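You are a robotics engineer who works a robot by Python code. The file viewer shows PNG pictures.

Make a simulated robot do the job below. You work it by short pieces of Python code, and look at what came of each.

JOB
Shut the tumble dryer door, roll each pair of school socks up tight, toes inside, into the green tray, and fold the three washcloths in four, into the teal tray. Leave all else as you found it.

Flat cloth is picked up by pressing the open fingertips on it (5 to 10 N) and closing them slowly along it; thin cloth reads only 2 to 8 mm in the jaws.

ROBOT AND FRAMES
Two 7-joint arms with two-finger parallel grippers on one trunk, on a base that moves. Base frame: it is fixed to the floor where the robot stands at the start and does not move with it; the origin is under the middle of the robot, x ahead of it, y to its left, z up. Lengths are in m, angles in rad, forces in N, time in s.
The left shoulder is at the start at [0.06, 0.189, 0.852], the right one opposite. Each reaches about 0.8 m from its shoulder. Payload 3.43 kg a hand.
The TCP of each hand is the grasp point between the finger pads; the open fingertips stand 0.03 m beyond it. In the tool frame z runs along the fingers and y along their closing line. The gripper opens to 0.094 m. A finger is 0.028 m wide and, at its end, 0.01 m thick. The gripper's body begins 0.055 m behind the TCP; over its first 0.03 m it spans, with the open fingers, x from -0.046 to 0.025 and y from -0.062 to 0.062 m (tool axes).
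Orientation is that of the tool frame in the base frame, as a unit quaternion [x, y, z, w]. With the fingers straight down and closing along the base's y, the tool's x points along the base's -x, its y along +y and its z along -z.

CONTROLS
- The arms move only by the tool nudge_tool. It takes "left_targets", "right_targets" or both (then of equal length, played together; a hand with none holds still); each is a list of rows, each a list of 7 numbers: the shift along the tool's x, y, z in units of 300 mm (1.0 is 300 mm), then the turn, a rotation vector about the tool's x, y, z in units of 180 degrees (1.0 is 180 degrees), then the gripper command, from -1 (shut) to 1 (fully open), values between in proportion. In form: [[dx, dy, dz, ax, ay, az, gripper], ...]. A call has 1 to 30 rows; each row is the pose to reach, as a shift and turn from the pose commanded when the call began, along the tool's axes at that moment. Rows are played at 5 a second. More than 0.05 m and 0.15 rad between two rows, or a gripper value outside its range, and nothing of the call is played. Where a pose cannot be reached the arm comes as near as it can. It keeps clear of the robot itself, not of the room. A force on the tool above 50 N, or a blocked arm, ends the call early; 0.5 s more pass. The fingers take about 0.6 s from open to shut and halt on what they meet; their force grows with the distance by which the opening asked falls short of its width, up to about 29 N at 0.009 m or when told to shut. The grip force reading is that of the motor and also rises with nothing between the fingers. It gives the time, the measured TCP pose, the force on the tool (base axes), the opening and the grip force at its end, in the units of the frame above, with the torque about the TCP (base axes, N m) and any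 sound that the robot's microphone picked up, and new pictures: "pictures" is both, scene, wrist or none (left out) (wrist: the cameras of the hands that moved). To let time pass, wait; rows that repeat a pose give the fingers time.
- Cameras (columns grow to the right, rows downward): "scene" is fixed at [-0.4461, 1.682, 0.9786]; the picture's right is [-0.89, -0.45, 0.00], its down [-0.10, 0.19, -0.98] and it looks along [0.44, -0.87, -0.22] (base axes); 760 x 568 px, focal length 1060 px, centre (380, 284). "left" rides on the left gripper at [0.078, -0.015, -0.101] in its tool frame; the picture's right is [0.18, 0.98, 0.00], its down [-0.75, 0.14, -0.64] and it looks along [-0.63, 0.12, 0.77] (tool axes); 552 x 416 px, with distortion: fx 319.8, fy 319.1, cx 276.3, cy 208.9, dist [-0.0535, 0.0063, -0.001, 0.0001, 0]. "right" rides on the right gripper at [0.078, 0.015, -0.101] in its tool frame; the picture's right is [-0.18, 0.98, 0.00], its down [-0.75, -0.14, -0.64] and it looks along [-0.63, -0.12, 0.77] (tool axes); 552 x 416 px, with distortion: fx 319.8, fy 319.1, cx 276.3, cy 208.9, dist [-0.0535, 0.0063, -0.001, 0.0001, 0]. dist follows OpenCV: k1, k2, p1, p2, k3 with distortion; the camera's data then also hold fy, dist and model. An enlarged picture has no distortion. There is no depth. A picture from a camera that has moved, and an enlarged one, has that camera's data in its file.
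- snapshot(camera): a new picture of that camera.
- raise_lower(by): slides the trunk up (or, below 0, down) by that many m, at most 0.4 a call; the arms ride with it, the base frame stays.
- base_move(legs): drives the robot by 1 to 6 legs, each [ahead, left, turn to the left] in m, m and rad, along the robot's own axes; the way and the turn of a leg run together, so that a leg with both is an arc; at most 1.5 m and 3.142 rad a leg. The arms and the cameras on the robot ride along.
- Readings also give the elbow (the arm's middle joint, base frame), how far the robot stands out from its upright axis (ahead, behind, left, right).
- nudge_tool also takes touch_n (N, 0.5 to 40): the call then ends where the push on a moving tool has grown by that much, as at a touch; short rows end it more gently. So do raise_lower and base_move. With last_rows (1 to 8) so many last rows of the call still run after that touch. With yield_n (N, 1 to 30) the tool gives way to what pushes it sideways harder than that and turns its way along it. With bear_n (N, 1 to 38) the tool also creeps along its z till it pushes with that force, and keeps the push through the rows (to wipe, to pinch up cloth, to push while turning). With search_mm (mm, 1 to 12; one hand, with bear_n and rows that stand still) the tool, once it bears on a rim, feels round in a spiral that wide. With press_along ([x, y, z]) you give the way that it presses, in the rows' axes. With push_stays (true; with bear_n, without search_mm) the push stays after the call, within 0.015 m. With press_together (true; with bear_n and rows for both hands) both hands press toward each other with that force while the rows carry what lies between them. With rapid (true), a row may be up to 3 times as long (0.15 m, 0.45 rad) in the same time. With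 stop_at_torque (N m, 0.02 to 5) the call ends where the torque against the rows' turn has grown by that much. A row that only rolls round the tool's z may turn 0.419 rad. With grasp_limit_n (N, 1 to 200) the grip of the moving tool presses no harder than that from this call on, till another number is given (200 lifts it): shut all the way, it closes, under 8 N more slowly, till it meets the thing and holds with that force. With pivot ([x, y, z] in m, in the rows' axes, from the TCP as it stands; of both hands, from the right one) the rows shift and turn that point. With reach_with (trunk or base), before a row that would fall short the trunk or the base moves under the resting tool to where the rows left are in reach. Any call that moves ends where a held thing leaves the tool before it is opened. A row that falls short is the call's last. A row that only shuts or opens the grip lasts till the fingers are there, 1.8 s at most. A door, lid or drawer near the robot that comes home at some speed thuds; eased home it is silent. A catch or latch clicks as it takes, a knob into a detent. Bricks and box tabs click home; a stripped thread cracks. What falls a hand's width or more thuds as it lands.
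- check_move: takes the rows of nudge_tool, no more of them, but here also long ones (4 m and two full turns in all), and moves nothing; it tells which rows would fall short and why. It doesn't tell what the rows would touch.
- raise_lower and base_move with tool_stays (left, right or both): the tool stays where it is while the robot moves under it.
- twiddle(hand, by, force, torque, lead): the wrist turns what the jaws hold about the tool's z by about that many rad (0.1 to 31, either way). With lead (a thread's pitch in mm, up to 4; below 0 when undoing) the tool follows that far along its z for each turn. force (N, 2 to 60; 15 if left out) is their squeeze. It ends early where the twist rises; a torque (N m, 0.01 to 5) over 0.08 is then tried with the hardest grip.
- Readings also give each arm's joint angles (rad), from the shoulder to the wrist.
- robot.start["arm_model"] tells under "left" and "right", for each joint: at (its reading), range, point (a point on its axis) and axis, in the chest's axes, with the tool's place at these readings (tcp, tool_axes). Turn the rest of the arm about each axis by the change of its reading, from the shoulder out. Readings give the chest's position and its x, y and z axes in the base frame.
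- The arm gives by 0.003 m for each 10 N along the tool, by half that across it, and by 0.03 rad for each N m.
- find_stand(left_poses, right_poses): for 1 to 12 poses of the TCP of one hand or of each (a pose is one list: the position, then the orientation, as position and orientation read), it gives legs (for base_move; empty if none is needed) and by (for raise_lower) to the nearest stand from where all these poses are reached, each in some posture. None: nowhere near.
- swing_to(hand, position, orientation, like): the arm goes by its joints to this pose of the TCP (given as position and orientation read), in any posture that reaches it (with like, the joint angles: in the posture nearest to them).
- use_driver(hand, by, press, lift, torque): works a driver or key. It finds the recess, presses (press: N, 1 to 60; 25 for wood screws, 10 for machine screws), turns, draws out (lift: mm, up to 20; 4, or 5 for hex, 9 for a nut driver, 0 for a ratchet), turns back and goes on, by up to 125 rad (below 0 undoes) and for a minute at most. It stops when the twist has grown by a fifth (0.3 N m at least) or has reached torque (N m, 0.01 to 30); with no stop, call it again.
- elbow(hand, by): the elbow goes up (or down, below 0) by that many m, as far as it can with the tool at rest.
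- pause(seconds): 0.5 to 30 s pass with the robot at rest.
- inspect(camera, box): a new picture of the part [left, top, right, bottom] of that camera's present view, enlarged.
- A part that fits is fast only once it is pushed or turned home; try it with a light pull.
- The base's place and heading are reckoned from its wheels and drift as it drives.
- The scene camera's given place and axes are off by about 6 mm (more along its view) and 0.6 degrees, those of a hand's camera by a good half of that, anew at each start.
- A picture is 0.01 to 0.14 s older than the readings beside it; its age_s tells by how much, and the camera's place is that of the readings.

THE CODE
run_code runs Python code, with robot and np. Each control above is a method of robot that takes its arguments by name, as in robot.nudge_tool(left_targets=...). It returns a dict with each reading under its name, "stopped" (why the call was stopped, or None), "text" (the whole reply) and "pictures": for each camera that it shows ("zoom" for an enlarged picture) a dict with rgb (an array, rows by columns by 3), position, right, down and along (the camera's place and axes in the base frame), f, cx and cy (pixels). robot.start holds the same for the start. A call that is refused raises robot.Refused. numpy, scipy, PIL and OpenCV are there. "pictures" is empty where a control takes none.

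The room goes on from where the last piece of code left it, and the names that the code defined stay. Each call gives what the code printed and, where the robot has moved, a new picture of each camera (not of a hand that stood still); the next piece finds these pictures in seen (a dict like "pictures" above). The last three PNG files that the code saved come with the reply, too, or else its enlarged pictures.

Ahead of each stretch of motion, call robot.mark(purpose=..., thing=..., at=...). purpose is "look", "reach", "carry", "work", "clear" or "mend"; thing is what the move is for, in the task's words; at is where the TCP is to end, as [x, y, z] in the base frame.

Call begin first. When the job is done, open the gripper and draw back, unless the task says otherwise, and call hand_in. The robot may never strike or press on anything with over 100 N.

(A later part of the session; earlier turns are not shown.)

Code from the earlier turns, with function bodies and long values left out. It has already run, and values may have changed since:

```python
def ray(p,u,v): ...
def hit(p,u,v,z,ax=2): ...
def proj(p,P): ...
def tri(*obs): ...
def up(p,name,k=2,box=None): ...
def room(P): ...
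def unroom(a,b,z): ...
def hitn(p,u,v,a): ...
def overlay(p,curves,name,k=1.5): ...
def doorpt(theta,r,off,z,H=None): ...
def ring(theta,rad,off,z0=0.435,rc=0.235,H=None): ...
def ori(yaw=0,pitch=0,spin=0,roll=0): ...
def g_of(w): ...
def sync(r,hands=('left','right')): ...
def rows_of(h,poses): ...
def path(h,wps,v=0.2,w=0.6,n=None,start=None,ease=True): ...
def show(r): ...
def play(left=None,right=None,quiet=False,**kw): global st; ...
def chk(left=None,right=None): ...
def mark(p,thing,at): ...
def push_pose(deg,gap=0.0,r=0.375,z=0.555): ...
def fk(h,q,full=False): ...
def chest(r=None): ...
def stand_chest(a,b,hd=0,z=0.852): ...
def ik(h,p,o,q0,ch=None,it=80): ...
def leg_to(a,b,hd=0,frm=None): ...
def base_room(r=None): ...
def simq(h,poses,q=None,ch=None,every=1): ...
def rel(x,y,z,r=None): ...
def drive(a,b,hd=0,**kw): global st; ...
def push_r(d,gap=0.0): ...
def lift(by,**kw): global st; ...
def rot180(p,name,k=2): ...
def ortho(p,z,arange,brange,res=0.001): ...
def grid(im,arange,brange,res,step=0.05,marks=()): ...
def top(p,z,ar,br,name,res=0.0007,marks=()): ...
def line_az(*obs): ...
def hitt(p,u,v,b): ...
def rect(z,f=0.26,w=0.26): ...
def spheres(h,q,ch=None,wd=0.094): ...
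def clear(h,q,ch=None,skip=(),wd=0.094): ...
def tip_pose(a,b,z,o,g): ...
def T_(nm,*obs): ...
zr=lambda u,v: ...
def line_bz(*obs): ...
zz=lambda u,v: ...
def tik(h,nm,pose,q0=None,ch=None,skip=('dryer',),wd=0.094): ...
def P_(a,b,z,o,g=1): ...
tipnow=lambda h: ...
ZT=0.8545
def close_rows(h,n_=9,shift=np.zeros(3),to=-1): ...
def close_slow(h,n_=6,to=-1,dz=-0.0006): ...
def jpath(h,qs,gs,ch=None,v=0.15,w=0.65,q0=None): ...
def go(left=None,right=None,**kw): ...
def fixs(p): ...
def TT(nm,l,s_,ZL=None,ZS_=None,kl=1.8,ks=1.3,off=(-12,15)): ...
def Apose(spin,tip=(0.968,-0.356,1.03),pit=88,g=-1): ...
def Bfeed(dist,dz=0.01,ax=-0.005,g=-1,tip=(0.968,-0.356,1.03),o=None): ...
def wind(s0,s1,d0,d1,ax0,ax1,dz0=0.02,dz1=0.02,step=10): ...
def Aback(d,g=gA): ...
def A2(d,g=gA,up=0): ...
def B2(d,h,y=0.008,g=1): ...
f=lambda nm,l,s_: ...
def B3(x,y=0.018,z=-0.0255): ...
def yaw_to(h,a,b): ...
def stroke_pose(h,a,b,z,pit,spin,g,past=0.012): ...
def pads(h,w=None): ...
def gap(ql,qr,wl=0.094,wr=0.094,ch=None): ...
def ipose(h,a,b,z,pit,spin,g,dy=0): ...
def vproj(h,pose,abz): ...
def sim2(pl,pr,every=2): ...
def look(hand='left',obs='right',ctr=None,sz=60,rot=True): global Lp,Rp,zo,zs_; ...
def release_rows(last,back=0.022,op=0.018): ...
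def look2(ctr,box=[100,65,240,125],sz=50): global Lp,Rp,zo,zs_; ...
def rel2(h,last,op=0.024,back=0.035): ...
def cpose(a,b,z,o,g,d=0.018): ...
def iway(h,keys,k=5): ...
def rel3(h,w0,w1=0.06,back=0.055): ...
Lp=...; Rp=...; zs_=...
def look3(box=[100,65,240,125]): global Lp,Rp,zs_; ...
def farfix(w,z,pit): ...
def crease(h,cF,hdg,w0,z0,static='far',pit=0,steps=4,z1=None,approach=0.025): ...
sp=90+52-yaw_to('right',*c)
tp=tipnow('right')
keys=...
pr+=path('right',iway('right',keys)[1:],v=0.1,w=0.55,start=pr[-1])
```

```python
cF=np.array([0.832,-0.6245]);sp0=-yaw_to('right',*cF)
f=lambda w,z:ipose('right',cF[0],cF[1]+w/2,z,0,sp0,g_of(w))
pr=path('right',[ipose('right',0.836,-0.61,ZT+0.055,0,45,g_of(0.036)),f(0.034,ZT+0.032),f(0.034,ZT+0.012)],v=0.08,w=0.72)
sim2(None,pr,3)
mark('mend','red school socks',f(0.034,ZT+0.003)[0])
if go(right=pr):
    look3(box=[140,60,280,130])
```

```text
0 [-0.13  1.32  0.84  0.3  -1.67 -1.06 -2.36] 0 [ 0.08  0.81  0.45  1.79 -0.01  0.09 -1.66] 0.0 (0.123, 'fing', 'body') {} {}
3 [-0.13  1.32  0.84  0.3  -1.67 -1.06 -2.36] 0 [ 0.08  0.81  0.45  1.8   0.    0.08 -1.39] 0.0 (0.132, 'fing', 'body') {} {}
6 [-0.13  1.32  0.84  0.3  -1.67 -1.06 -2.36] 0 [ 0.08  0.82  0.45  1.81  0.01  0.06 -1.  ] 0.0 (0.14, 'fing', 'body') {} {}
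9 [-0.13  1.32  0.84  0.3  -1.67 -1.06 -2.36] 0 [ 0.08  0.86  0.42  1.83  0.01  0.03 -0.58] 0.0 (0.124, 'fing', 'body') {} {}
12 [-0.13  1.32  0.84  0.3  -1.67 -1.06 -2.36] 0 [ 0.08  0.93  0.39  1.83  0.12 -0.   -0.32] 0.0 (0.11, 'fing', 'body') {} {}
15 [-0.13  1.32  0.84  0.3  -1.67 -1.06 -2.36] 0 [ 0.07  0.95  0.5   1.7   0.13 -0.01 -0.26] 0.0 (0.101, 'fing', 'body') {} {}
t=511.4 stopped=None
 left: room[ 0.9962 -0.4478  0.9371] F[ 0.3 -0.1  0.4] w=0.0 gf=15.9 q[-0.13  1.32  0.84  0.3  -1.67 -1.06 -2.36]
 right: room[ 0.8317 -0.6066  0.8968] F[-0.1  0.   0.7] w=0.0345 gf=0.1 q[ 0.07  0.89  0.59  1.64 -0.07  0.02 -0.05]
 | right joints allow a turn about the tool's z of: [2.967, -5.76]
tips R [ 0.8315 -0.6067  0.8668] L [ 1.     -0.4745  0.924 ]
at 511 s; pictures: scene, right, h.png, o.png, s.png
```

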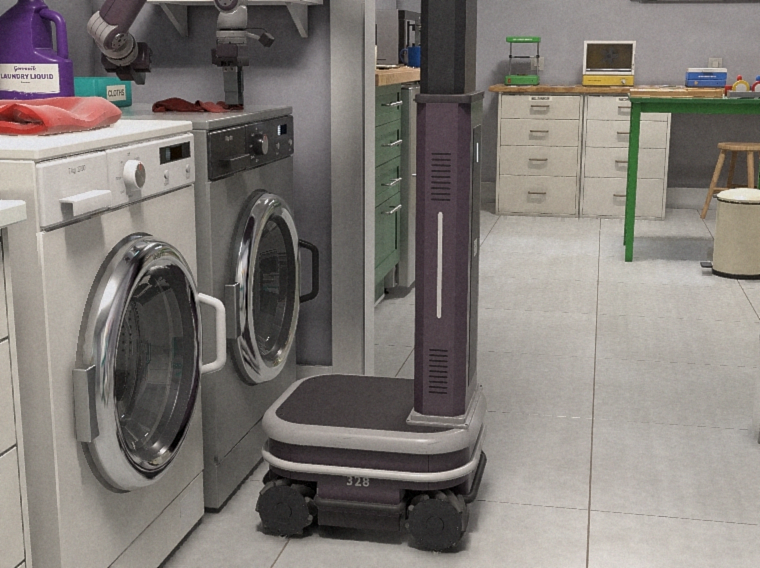

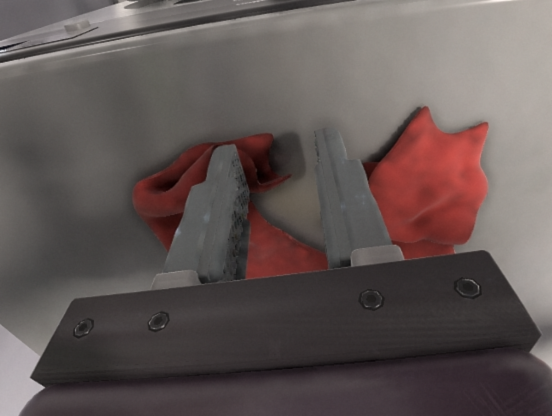

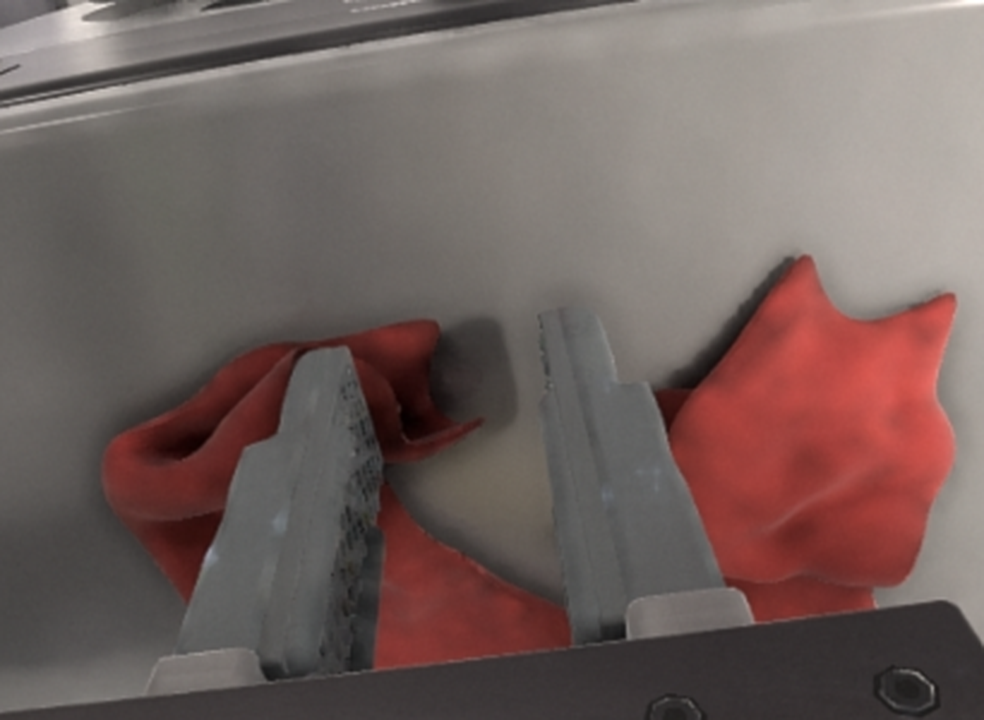

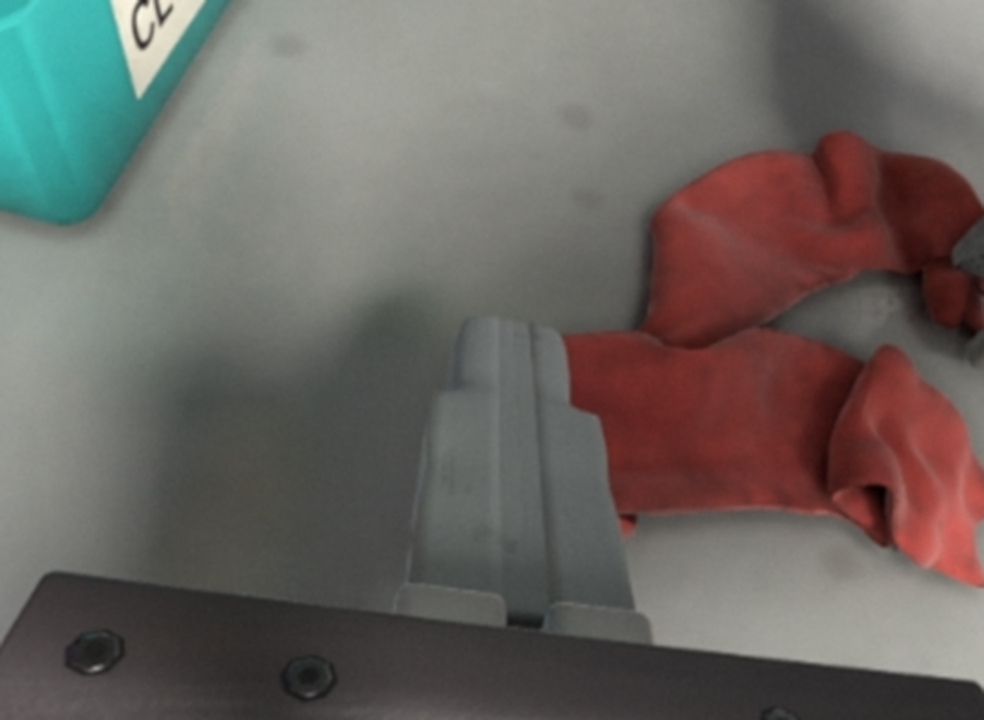

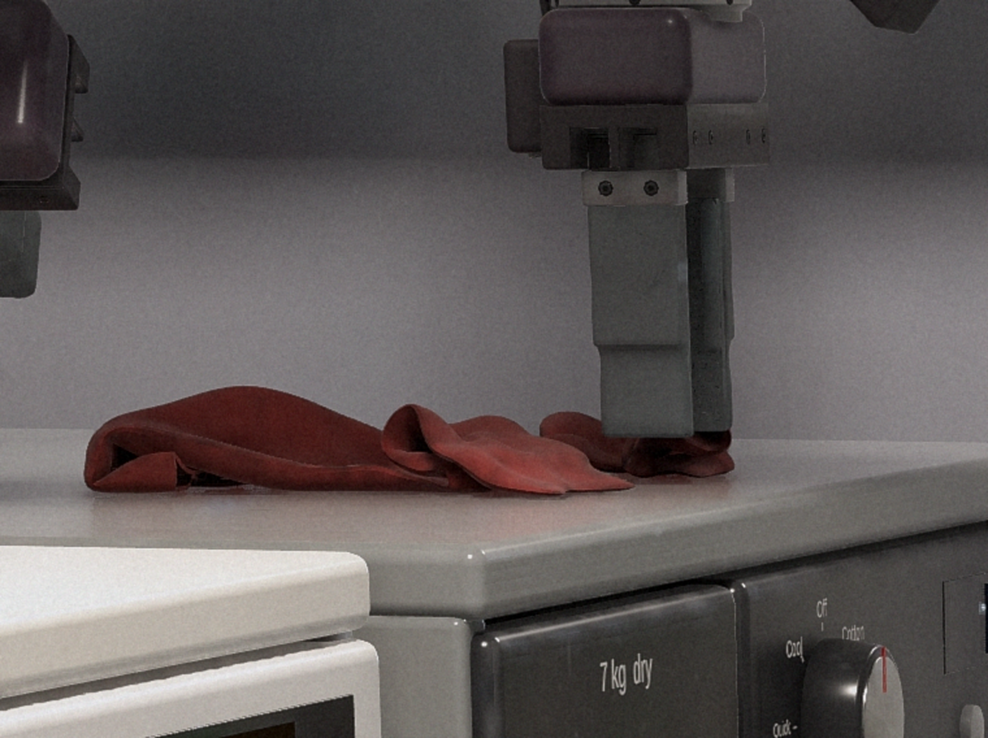

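```python
cF=np.array([0.833,-0.6165])
pr=[ipose('right',0.832,-0.606,ZT+0.024,0,sp0,g_of(0.034)),ipose('right',0.833,-0.598,ZT+0.029,0,sp0,g_of(0.03)),f(0.026,ZT+0.02),f(0.026,ZT+0.009)]
go(right=pr,quiet=True)
go(right=path('right',[f(0.026,ZT-0.001)],n=2),touch_n=4,quiet=True);z=tipnow('right')[2];print(tipnow('right'))
look3(box=[140,60,280,130])
```

```text
[ 0.8325 -0.6029  0.8554]
tips R [ 0.8325 -0.6029  0.8554] L [ 0.9997 -0.4744  0.9242]
at 513 s; pictures: scene, right, h.png, o.png, s.png
```

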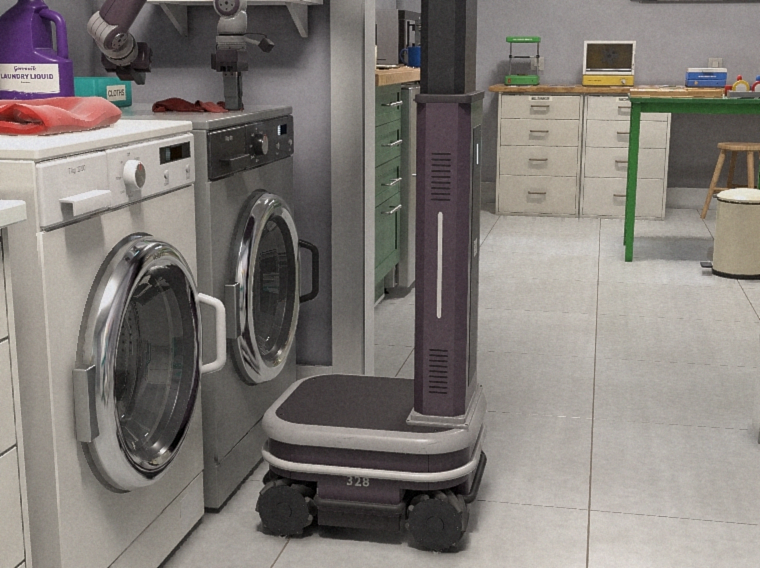

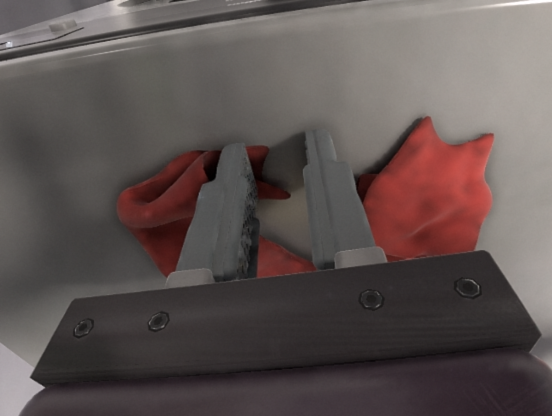

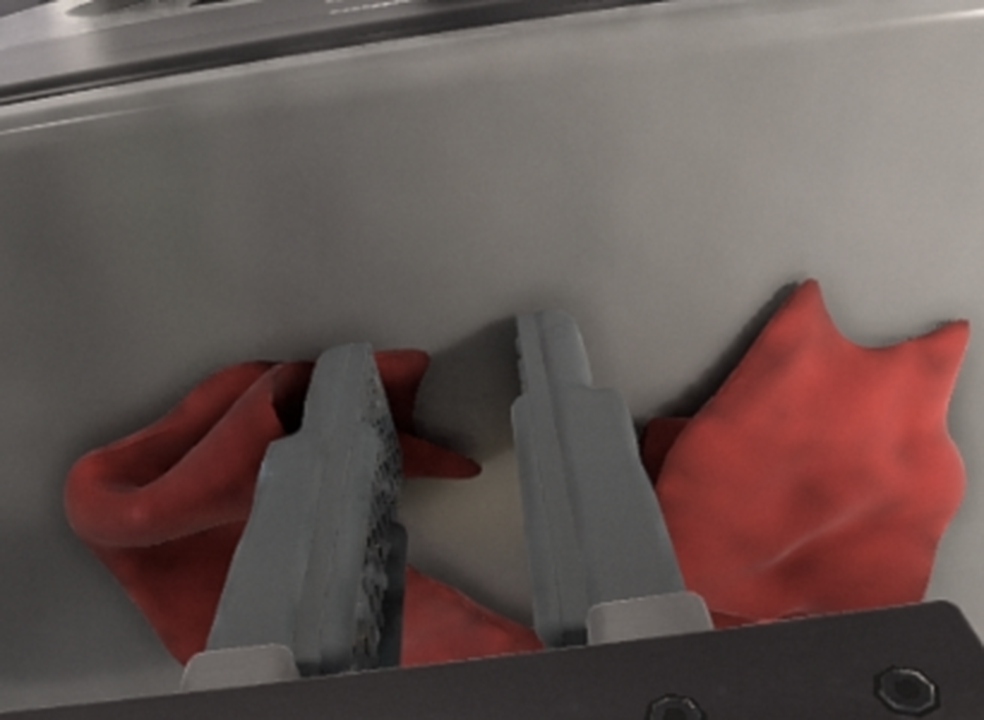

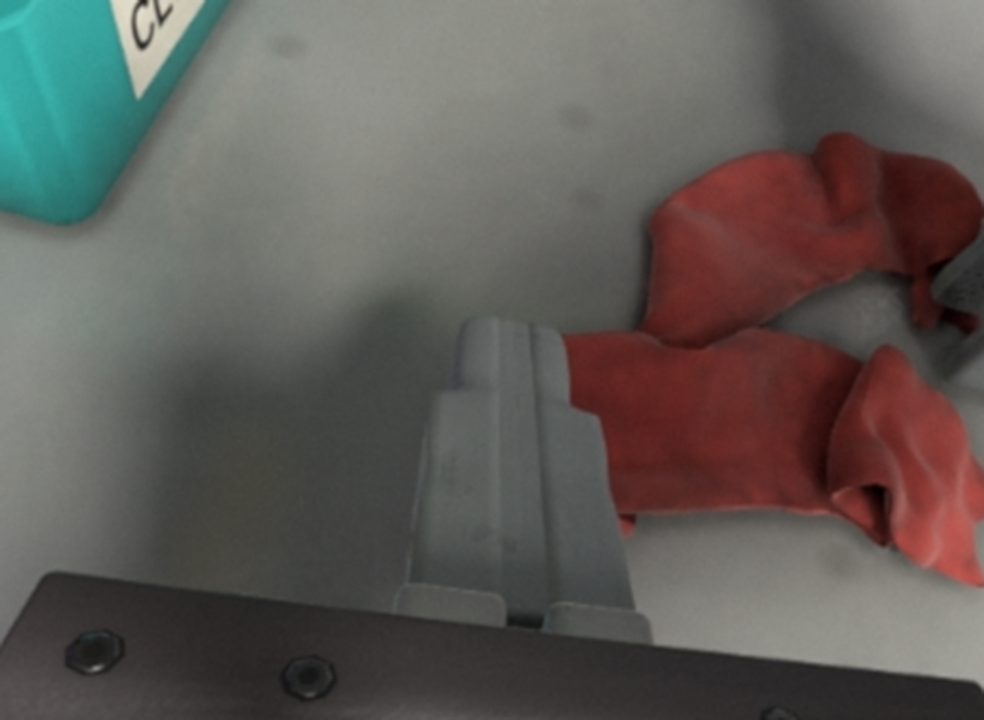

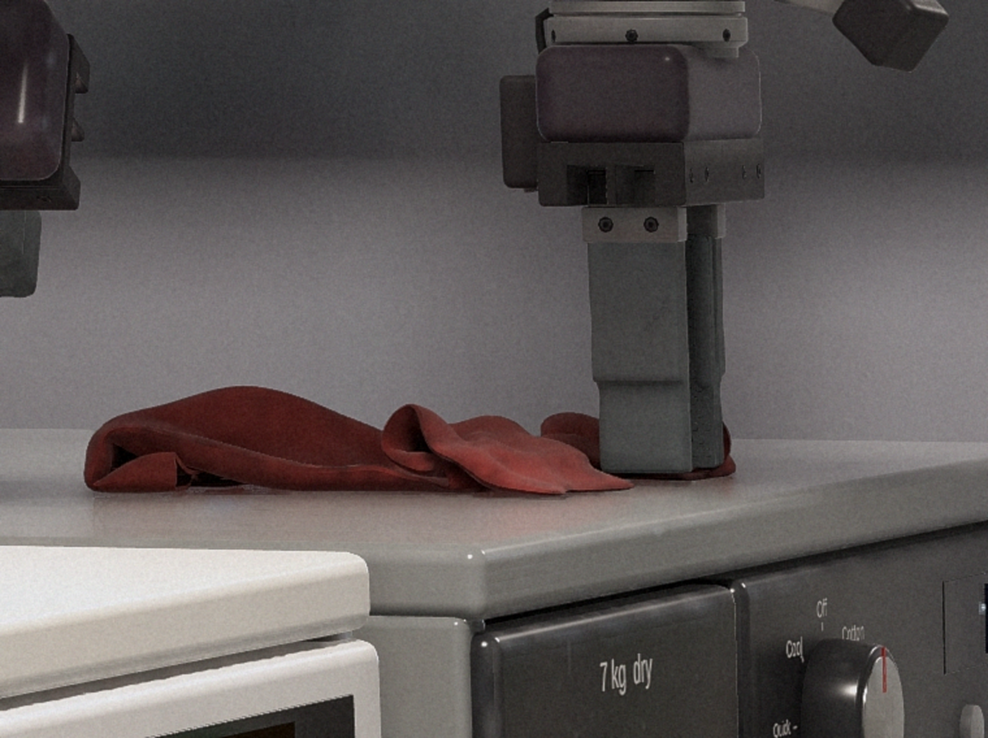

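```python
z=0.8552
g_=lambda bf,w,z:ipose('right',0.833,bf+w/2,z,0,sp0,g_of(w))
pr=[g_(-0.61,0.02,z),g_(-0.602,0.014,z),g_(-0.594,0.012,z),g_(-0.588,0.012,z),g_(-0.588,0.012,z+0.008),g_(-0.592,0.016,z+0.02),g_(-0.606,0.026,z+0.024),g_(-0.612,0.028,z+0.018),g_(-0.612,0.028,z+0.012)]
go(right=pr)
look3(box=[140,60,280,130])
```

```text
t=515.7 stopped=None
 left: room[ 0.9961 -0.4477  0.9372] F[ 0.3 -0.2  0.5] w=0.0 gf=16.0 q[-0.13  1.32  0.84  0.3  -1.67 -1.06 -2.36]
 right: room[ 0.8319 -0.5971  0.8977] F[-0.2  0.   0.3] w=0.0291 gf=0.0 q[ 0.04  0.87  0.63  1.62 -0.11  0.02 -0.01]
 | right joints allow a turn about the tool's z of: [2.967, -5.76]
tips R [ 0.8318 -0.5972  0.8677] L [ 1.     -0.4744  0.9241]
at 516 s; pictures: scene, right, h.png, o.png, s.png
```

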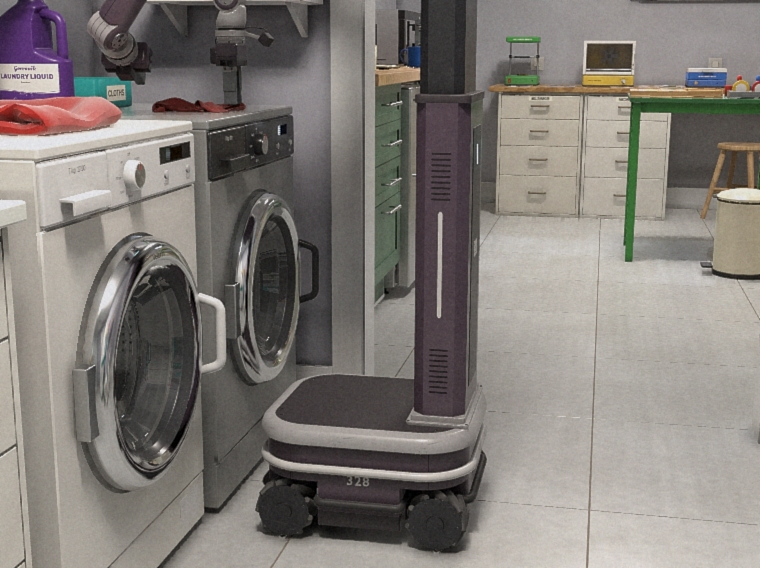

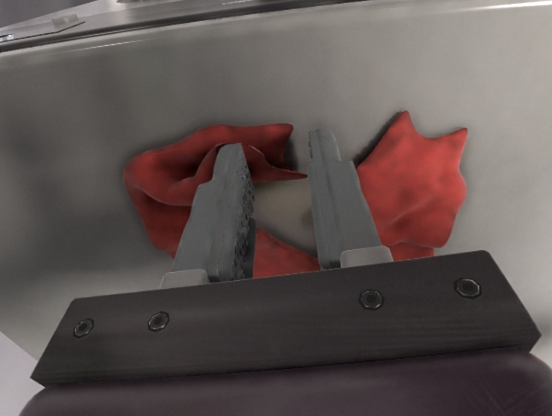

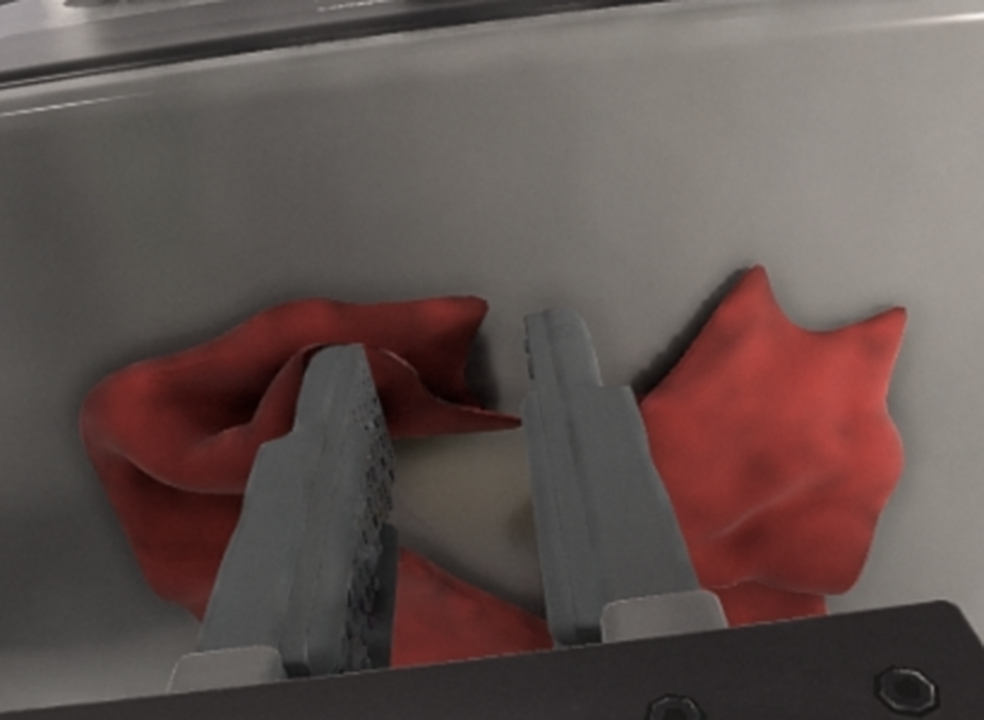

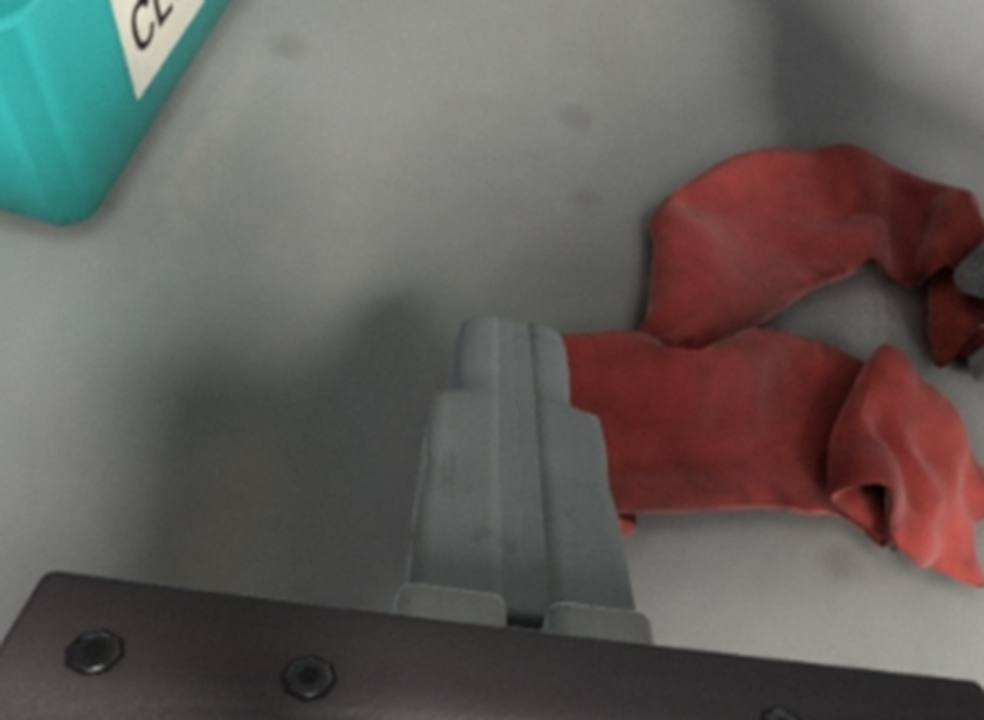

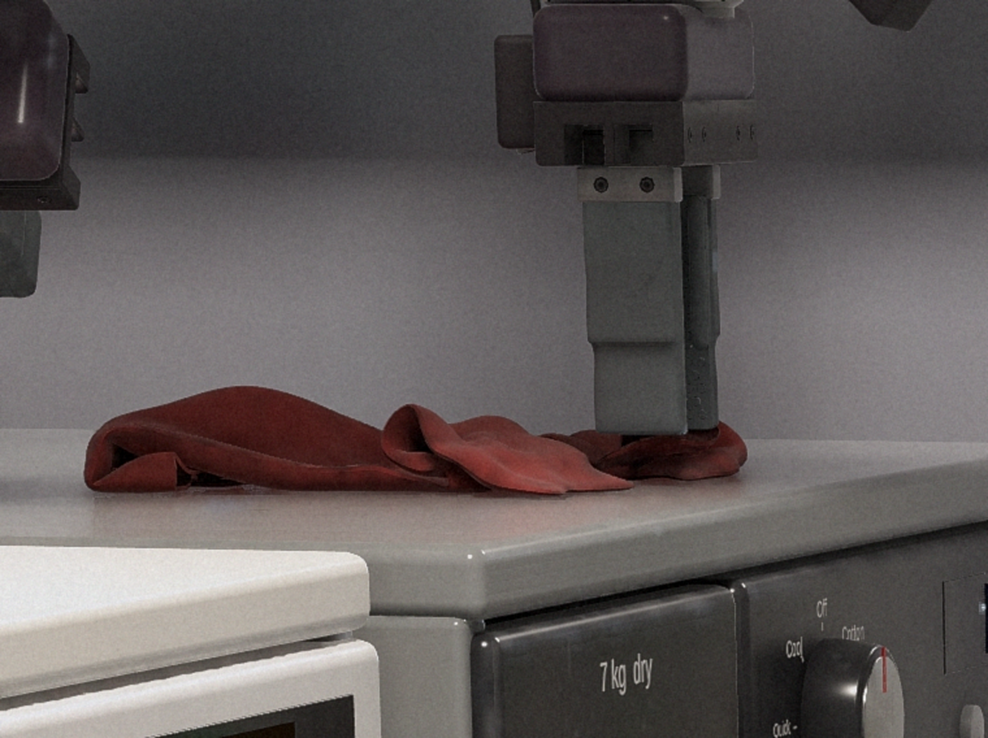

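```python
go(right=path('right',[g_(-0.612,0.028,ZT-0.001)],n=3),touch_n=5,quiet=True);print(tipnow('right'))
r=go(right=close_slow('right',4,-1,-0.001))
if r['right_width']>0.0012:
    tp=tipnow('right')
    keys=[(tp[0],tp[1],tp[2],0,sp0,-1,0),(0.85,-0.597,0.93,-3,20,-1,0),(0.91,-0.592,1.04,2,55,-1,0),(0.98,-0.59,1.115,10,88,-1,0)]
    pr=path('right',iway('right',keys)[1:],v=0.13,w=0.65);sim2(None,pr,3)
    if go(right=pr):
        look3(box=[90,0,290,130]);up(Rp,'h.png',1.8);up(Lp,'o.png',1.8)
```

```text
[ 0.8325 -0.5972  0.8559]
t=519.1 stopped=None
 left: room[ 0.9961 -0.4476  0.9371] F[ 0.2 -0.1  0.5] w=0.0 gf=16.4 q[-0.13  1.32  0.84  0.3  -1.67 -1.06 -2.36]
 right: room[ 0.8327 -0.5975  0.8857] F[ 0.2 -0.1  4.1] w=0.0021 gf=21.2 q[ 0.04  0.91  0.62  1.59 -0.1   0.02 -0.02]
 | right joints allow a turn about the tool's z of: [2.967, -5.76]
0 [-0.13  1.32  0.84  0.3  -1.67 -1.06 -2.36] 0 [ 0.04  0.9   0.57  1.64 -0.01  0.06 -0.14] 0.0 (0.092, 'fing', 'body') {} {}
3 [-0.13  1.32  0.84  0.3  -1.67 -1.06 -2.36] 0 [ 0.04  0.77  0.5   1.7  -0.    0.22 -0.33] 0.0 (0.11, 'fing', 'body') {} {}
6 [-0.13  1.32  0.84  0.3  -1.67 -1.06 -2.36] 0 [ 0.03  0.63  0.42  1.74 -0.    0.37 -0.68] 0.0 (0.128, 'fing', 'fing') {} {}
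9 [-0.13  1.32  0.84  0.3  -1.67 -1.06 -2.36] 0 [ 0.02  0.55  0.33  1.7  -0.    0.5  -1.07] 0.0 (0.162, 'fing', 'fing') {} {}
12 [-0.13  1.32  0.84  0.3  -1.67 -1.06 -2.36] 0 [ 0.02  0.53  0.27  1.64 -0.    0.57 -1.38] 0.0 (0.188, 'cam', 'body') {} {}
14 [-0.13  1.32  0.84  0.3  -1.67 -1.06 -2.36] 0 [ 0.02  0.54  0.24  1.59 -0.    0.59 -1.54] 0.0 (0.19, 'cam', 'fing') {} {}
t=522.6 stopped=None
 left: room[ 0.9963 -0.4477  0.937 ] F[ 0.3 -0.2  0.5] w=0.0 gf=16.2 q[-0.13  1.32  0.84  0.3  -1.67 -1.06 -2.36]
 right: room[ 0.9736 -0.5893  1.1437] F[-0.3  0.3  0.2] w=0.0018 gf=21.4 q[ 0.01  0.51  0.28  1.59 -0.01  0.58 -1.52]
 | right joints allow a turn about the tool's z of: [4.538, -1.396]
tips R [ 0.9789 -0.5896  1.1142] L [ 1.0002 -0.4744  0.9239]
at 525 s; pictures: scene, right, s.png, h.png, o.png
```

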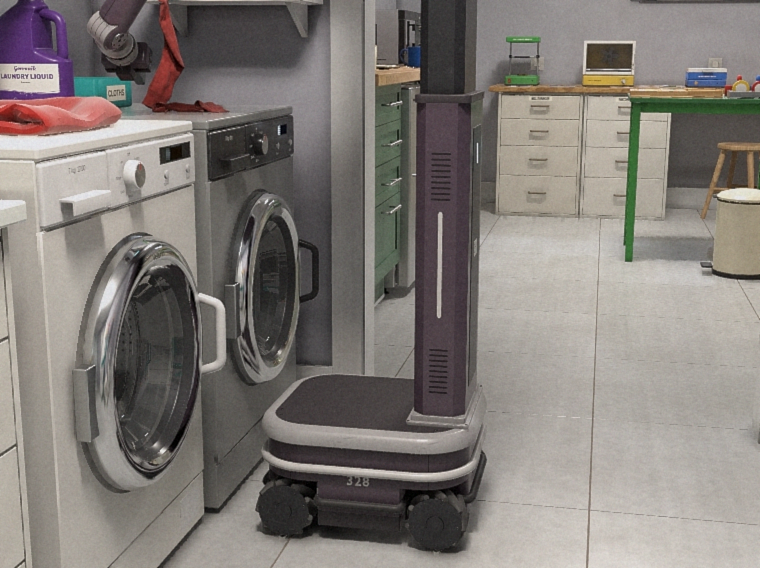

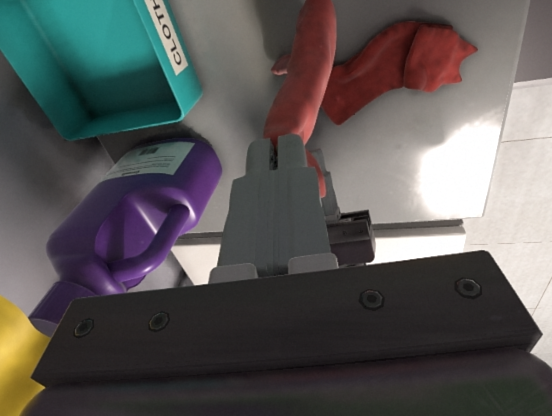

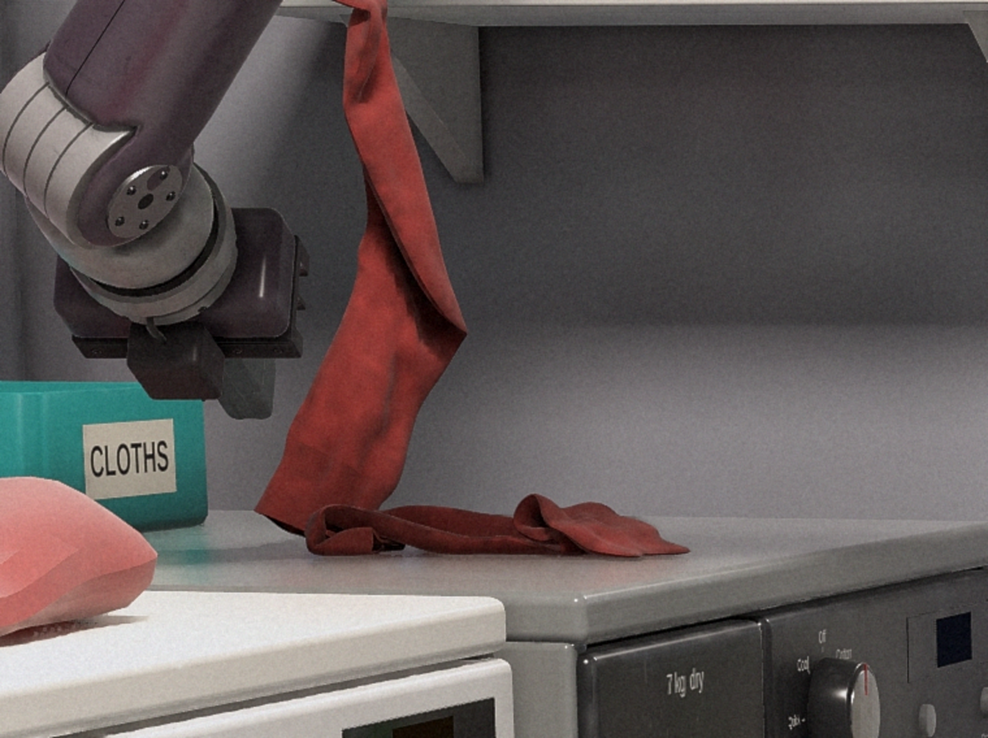

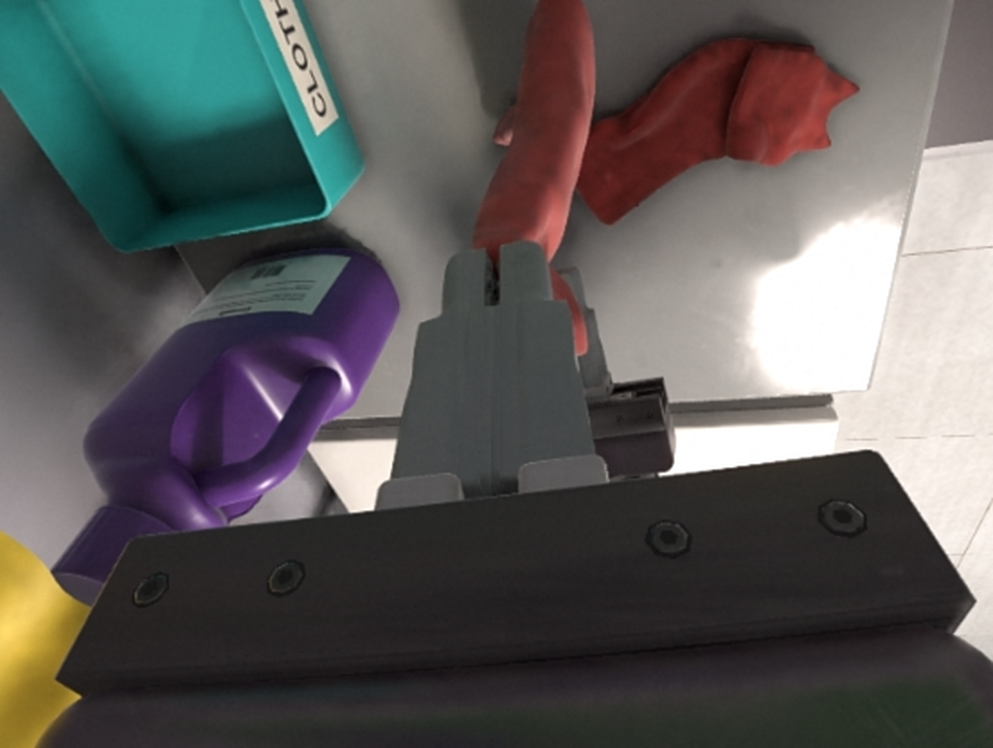

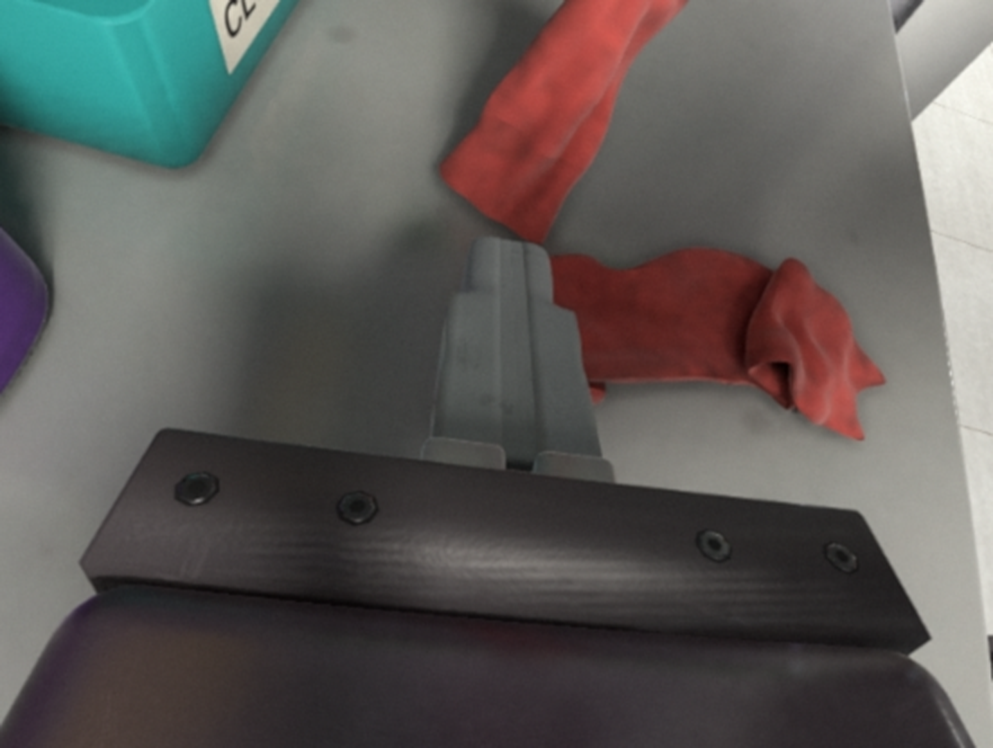

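```python
keys=[(0.979,-0.59,1.114,10,88,-1,0),(1.02,-0.60,1.15,16,88,-1,0),(1.045,-0.605,1.145,20,86,-1,0)]
pr=path('right',iway('right',keys)[1:],v=0.08,w=0.65);pr+=[pr[-1]]*2;sim2(None,pr,3)
if go(right=pr):
    look3(box=[90,0,290,130]);up(Rp,'h.png',1.8);up(Lp,'o.png',1.8)
```

```text
0 [-0.13  1.32  0.84  0.3  -1.67 -1.06 -2.36] 0 [ 0.02  0.52  0.27  1.57 -0.    0.6  -1.54] 0.0 (0.193, 'cam', 'fing') {} {}
3 [-0.13  1.32  0.84  0.3  -1.67 -1.06 -2.36] 0 [ 0.03  0.54  0.23  1.5  -0.    0.6  -1.53] 0.0 (0.199, 'cam', 'fing') {} {'rail': (0.044, 'fing')}
6 [-0.13  1.32  0.84  0.3  -1.67 -1.06 -2.36] 0 [ 0.04  0.57  0.23  1.46  0.    0.53 -1.5 ] 0.0 (0.196, 'cam', 'fing') {} {'rail': (0.024, 'fing')}
7 [-0.13  1.32  0.84  0.3  -1.67 -1.06 -2.36] 0 [ 0.04  0.57  0.23  1.46  0.    0.53 -1.5 ] 0.0 (0.196, 'cam', 'fing') {} {'rail': (0.024, 'fing')}
t=526.6 stopped=None
 left: room[ 0.9961 -0.4477  0.9371] F[ 0.2 -0.2  0.5] w=0.0 gf=16.7 q[-0.13  1.32  0.84  0.3  -1.67 -1.06 -2.37]
 right: room[ 1.0333 -0.6046  1.1728] F[-0.5  0.3 -0.1] w=0.0018 gf=21.2 q[ 0.04  0.56  0.24  1.47 -0.01  0.52 -1.49]
 | right joints allow a turn about the tool's z of: [4.363, -1.396]
tips R [ 1.0435 -0.6051  1.1446] L [ 1.     -0.4744  0.924 ]
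at 529 s; pictures: scene, right, s.png, h.png, o.png
```

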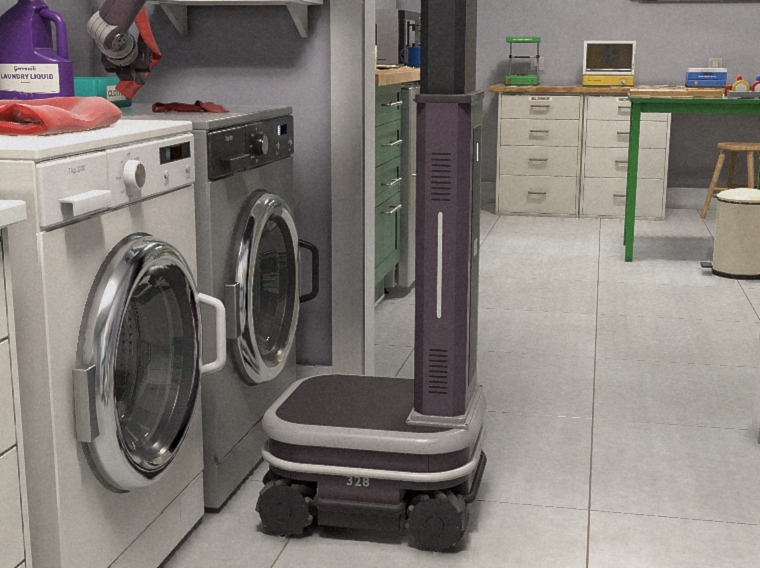

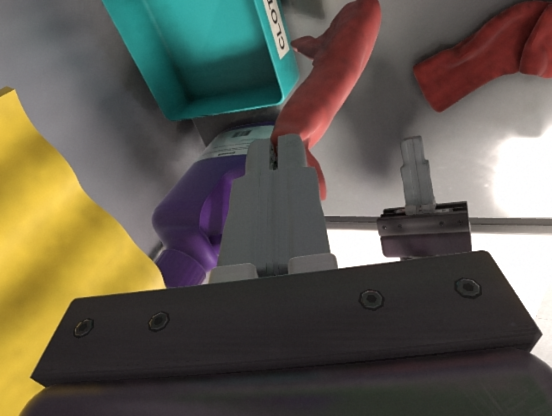

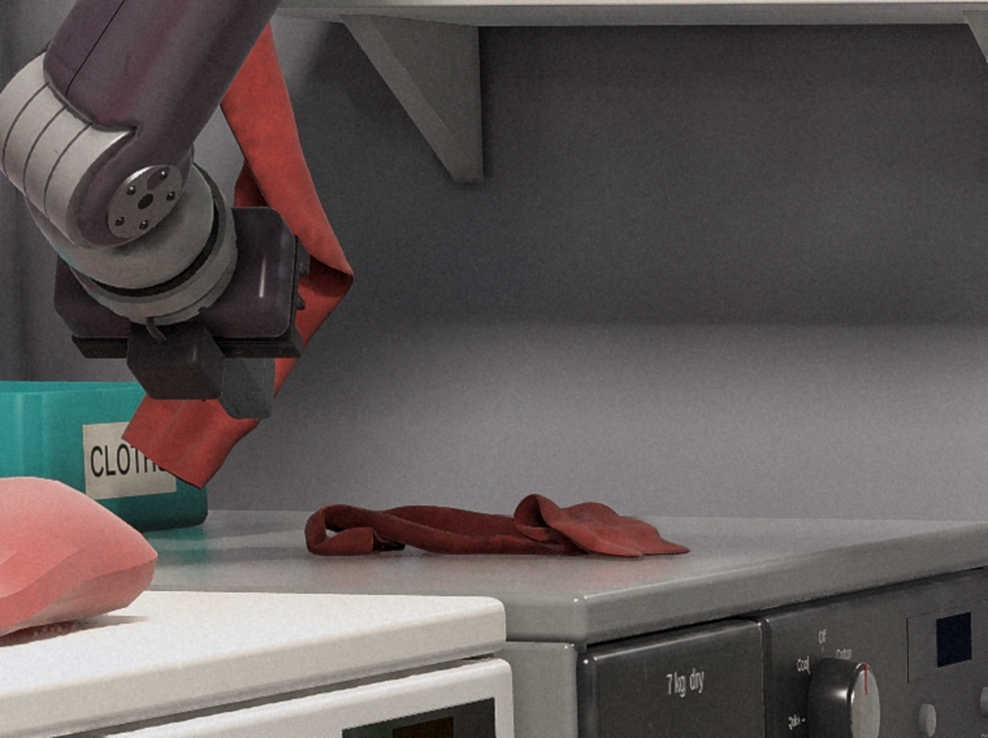

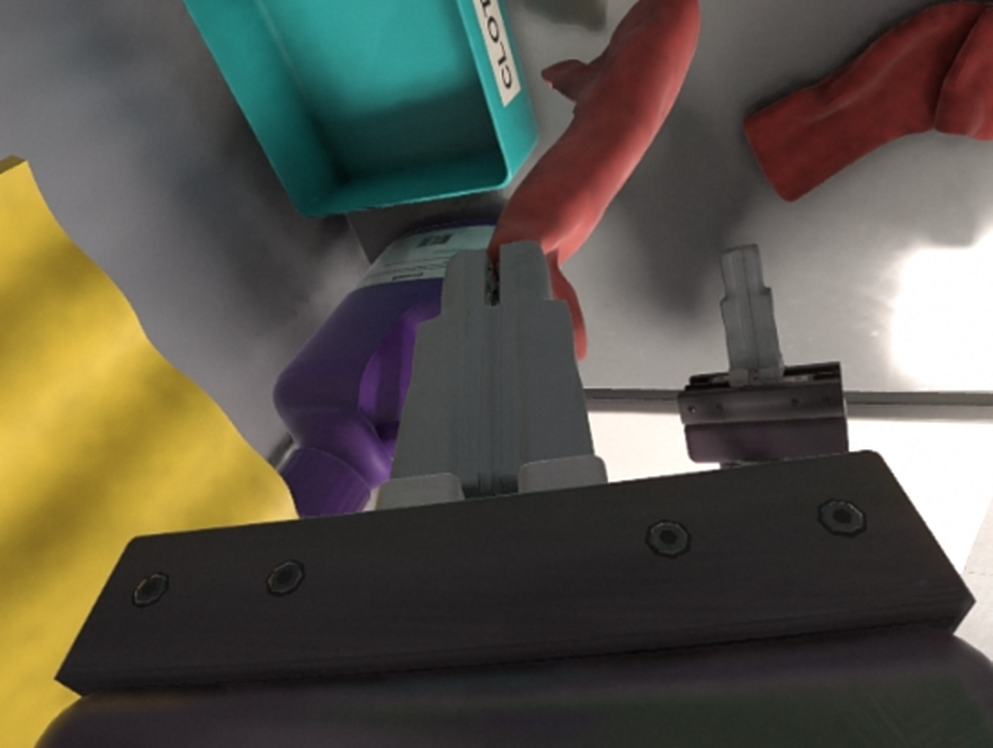

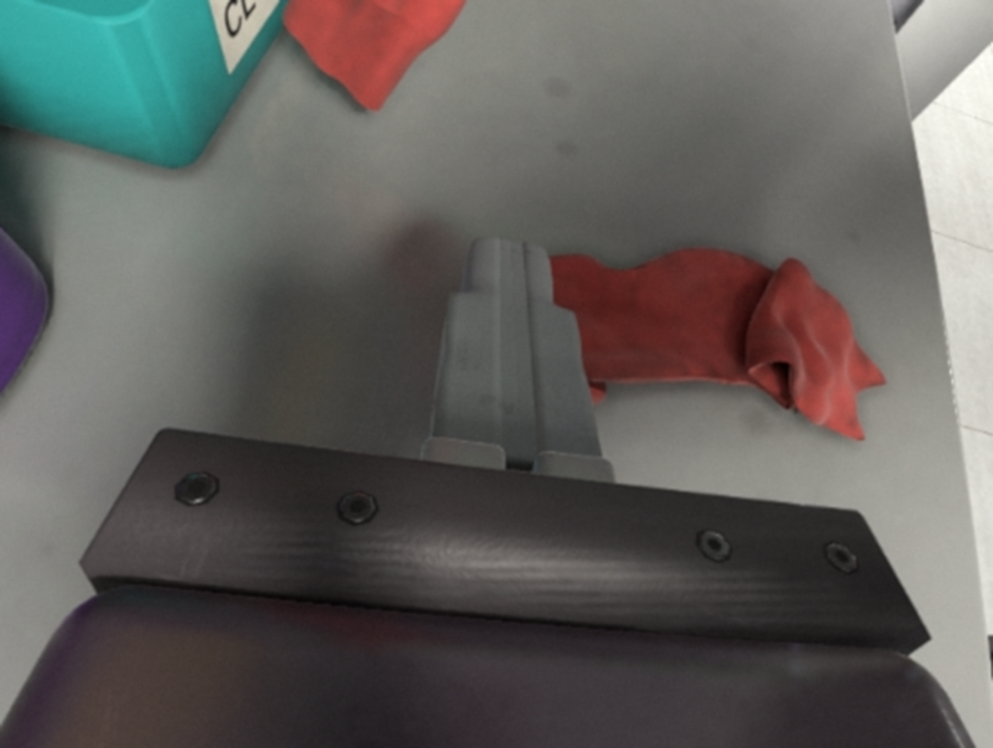

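```python
keys=[(1.0435,-0.605,1.145,20,86,-1,0),(1.02,-0.608,1.115,14,112,-1,0),(0.97,-0.612,1.05,6,122,-1,0),(0.905,-0.62,0.955,-4,112,-1,0),(0.848,-0.625,ZT+0.018,-8,98,-1,0)]
pr=path('right',iway('right',keys)[1:],v=0.11,w=0.6);sim2(None,pr,3)
if go(right=pr):
    look3(box=[100,55,260,130]);up(Lp,'o.png',1.8)
```

```text
0 [-0.13  1.32  0.84  0.3  -1.67 -1.06 -2.37] 0 [ 0.04  0.57  0.24  1.45 -0.    0.54 -1.57] 0.0 (0.199, 'cam', 'fing') {} {'rail': (0.026, 'fing')}
3 [-0.13  1.32  0.84  0.3  -1.67 -1.06 -2.37] 0 [ 0.05  0.59  0.24  1.46 -0.    0.56 -1.81] 0.0 (0.21, 'cam', 'body') {} {'rail': (0.036, 'fing')}
6 [-0.13  1.32  0.84  0.3  -1.67 -1.06 -2.37] 0 [ 0.05  0.62  0.28  1.49 -0.    0.57 -2.07] 0.0 (0.177, 'cam', 'fing') {} {}
9 [-0.13  1.32  0.84  0.3  -1.67 -1.06 -2.37] 0 [ 0.07  0.68  0.34  1.53 -0.    0.52 -2.11] 0.0 (0.154, 'cam', 'body') {} {'shelf': (0.038, 'cam')}
12 [-0.13  1.32  0.84  0.3  -1.67 -1.06 -2.37] 0 [ 0.09  0.79  0.39  1.52 -0.    0.49 -1.99] 0.0 (0.126, 'fing', 'fing') {} {'shelf': (0.028, 'cam')}
15 [-0.13  1.32  0.84  0.3  -1.67 -1.06 -2.37] 0 [ 0.1   0.87  0.45  1.52 -0.    0.41 -1.87] 0.0 (0.117, 'fing', 'body') {} {'shelf': (0.04, 'cam')}
18 [-0.13  1.32  0.84  0.3  -1.67 -1.06 -2.37] 0 [ 0.12  0.95  0.49  1.5  -0.    0.34 -1.75] 0.0 (0.11, 'fing', 'body') {} {}
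19 [-0.13  1.32  0.84  0.3  -1.67 -1.06 -2.37] 0 [ 0.12  0.97  0.5   1.5  -0.    0.31 -1.71] 0.0 (0.111, 'fing', 'body') {} {}
t=533.6 stopped=None
 left: room[ 0.9962 -0.4478  0.9371] F[ 0.1 -0.2  0.5] w=0.0 gf=17.1 q[-0.13  1.32  0.84  0.3  -1.67 -1.06 -2.37]
 right: room[ 0.8517 -0.6258  0.9015] F[0.2 0.  0.8] w=0.0015 gf=20.5 q[ 0.12  0.95  0.52  1.5  -0.02  0.3  -1.69]
 | right joints allow a turn about the tool's z of: [4.712, -1.222]
tips R [ 0.8477 -0.6254  0.8718] L [ 1.     -0.4745  0.924 ]
at 534 s; pictures: scene, right, h.png, s.png, o.png
```

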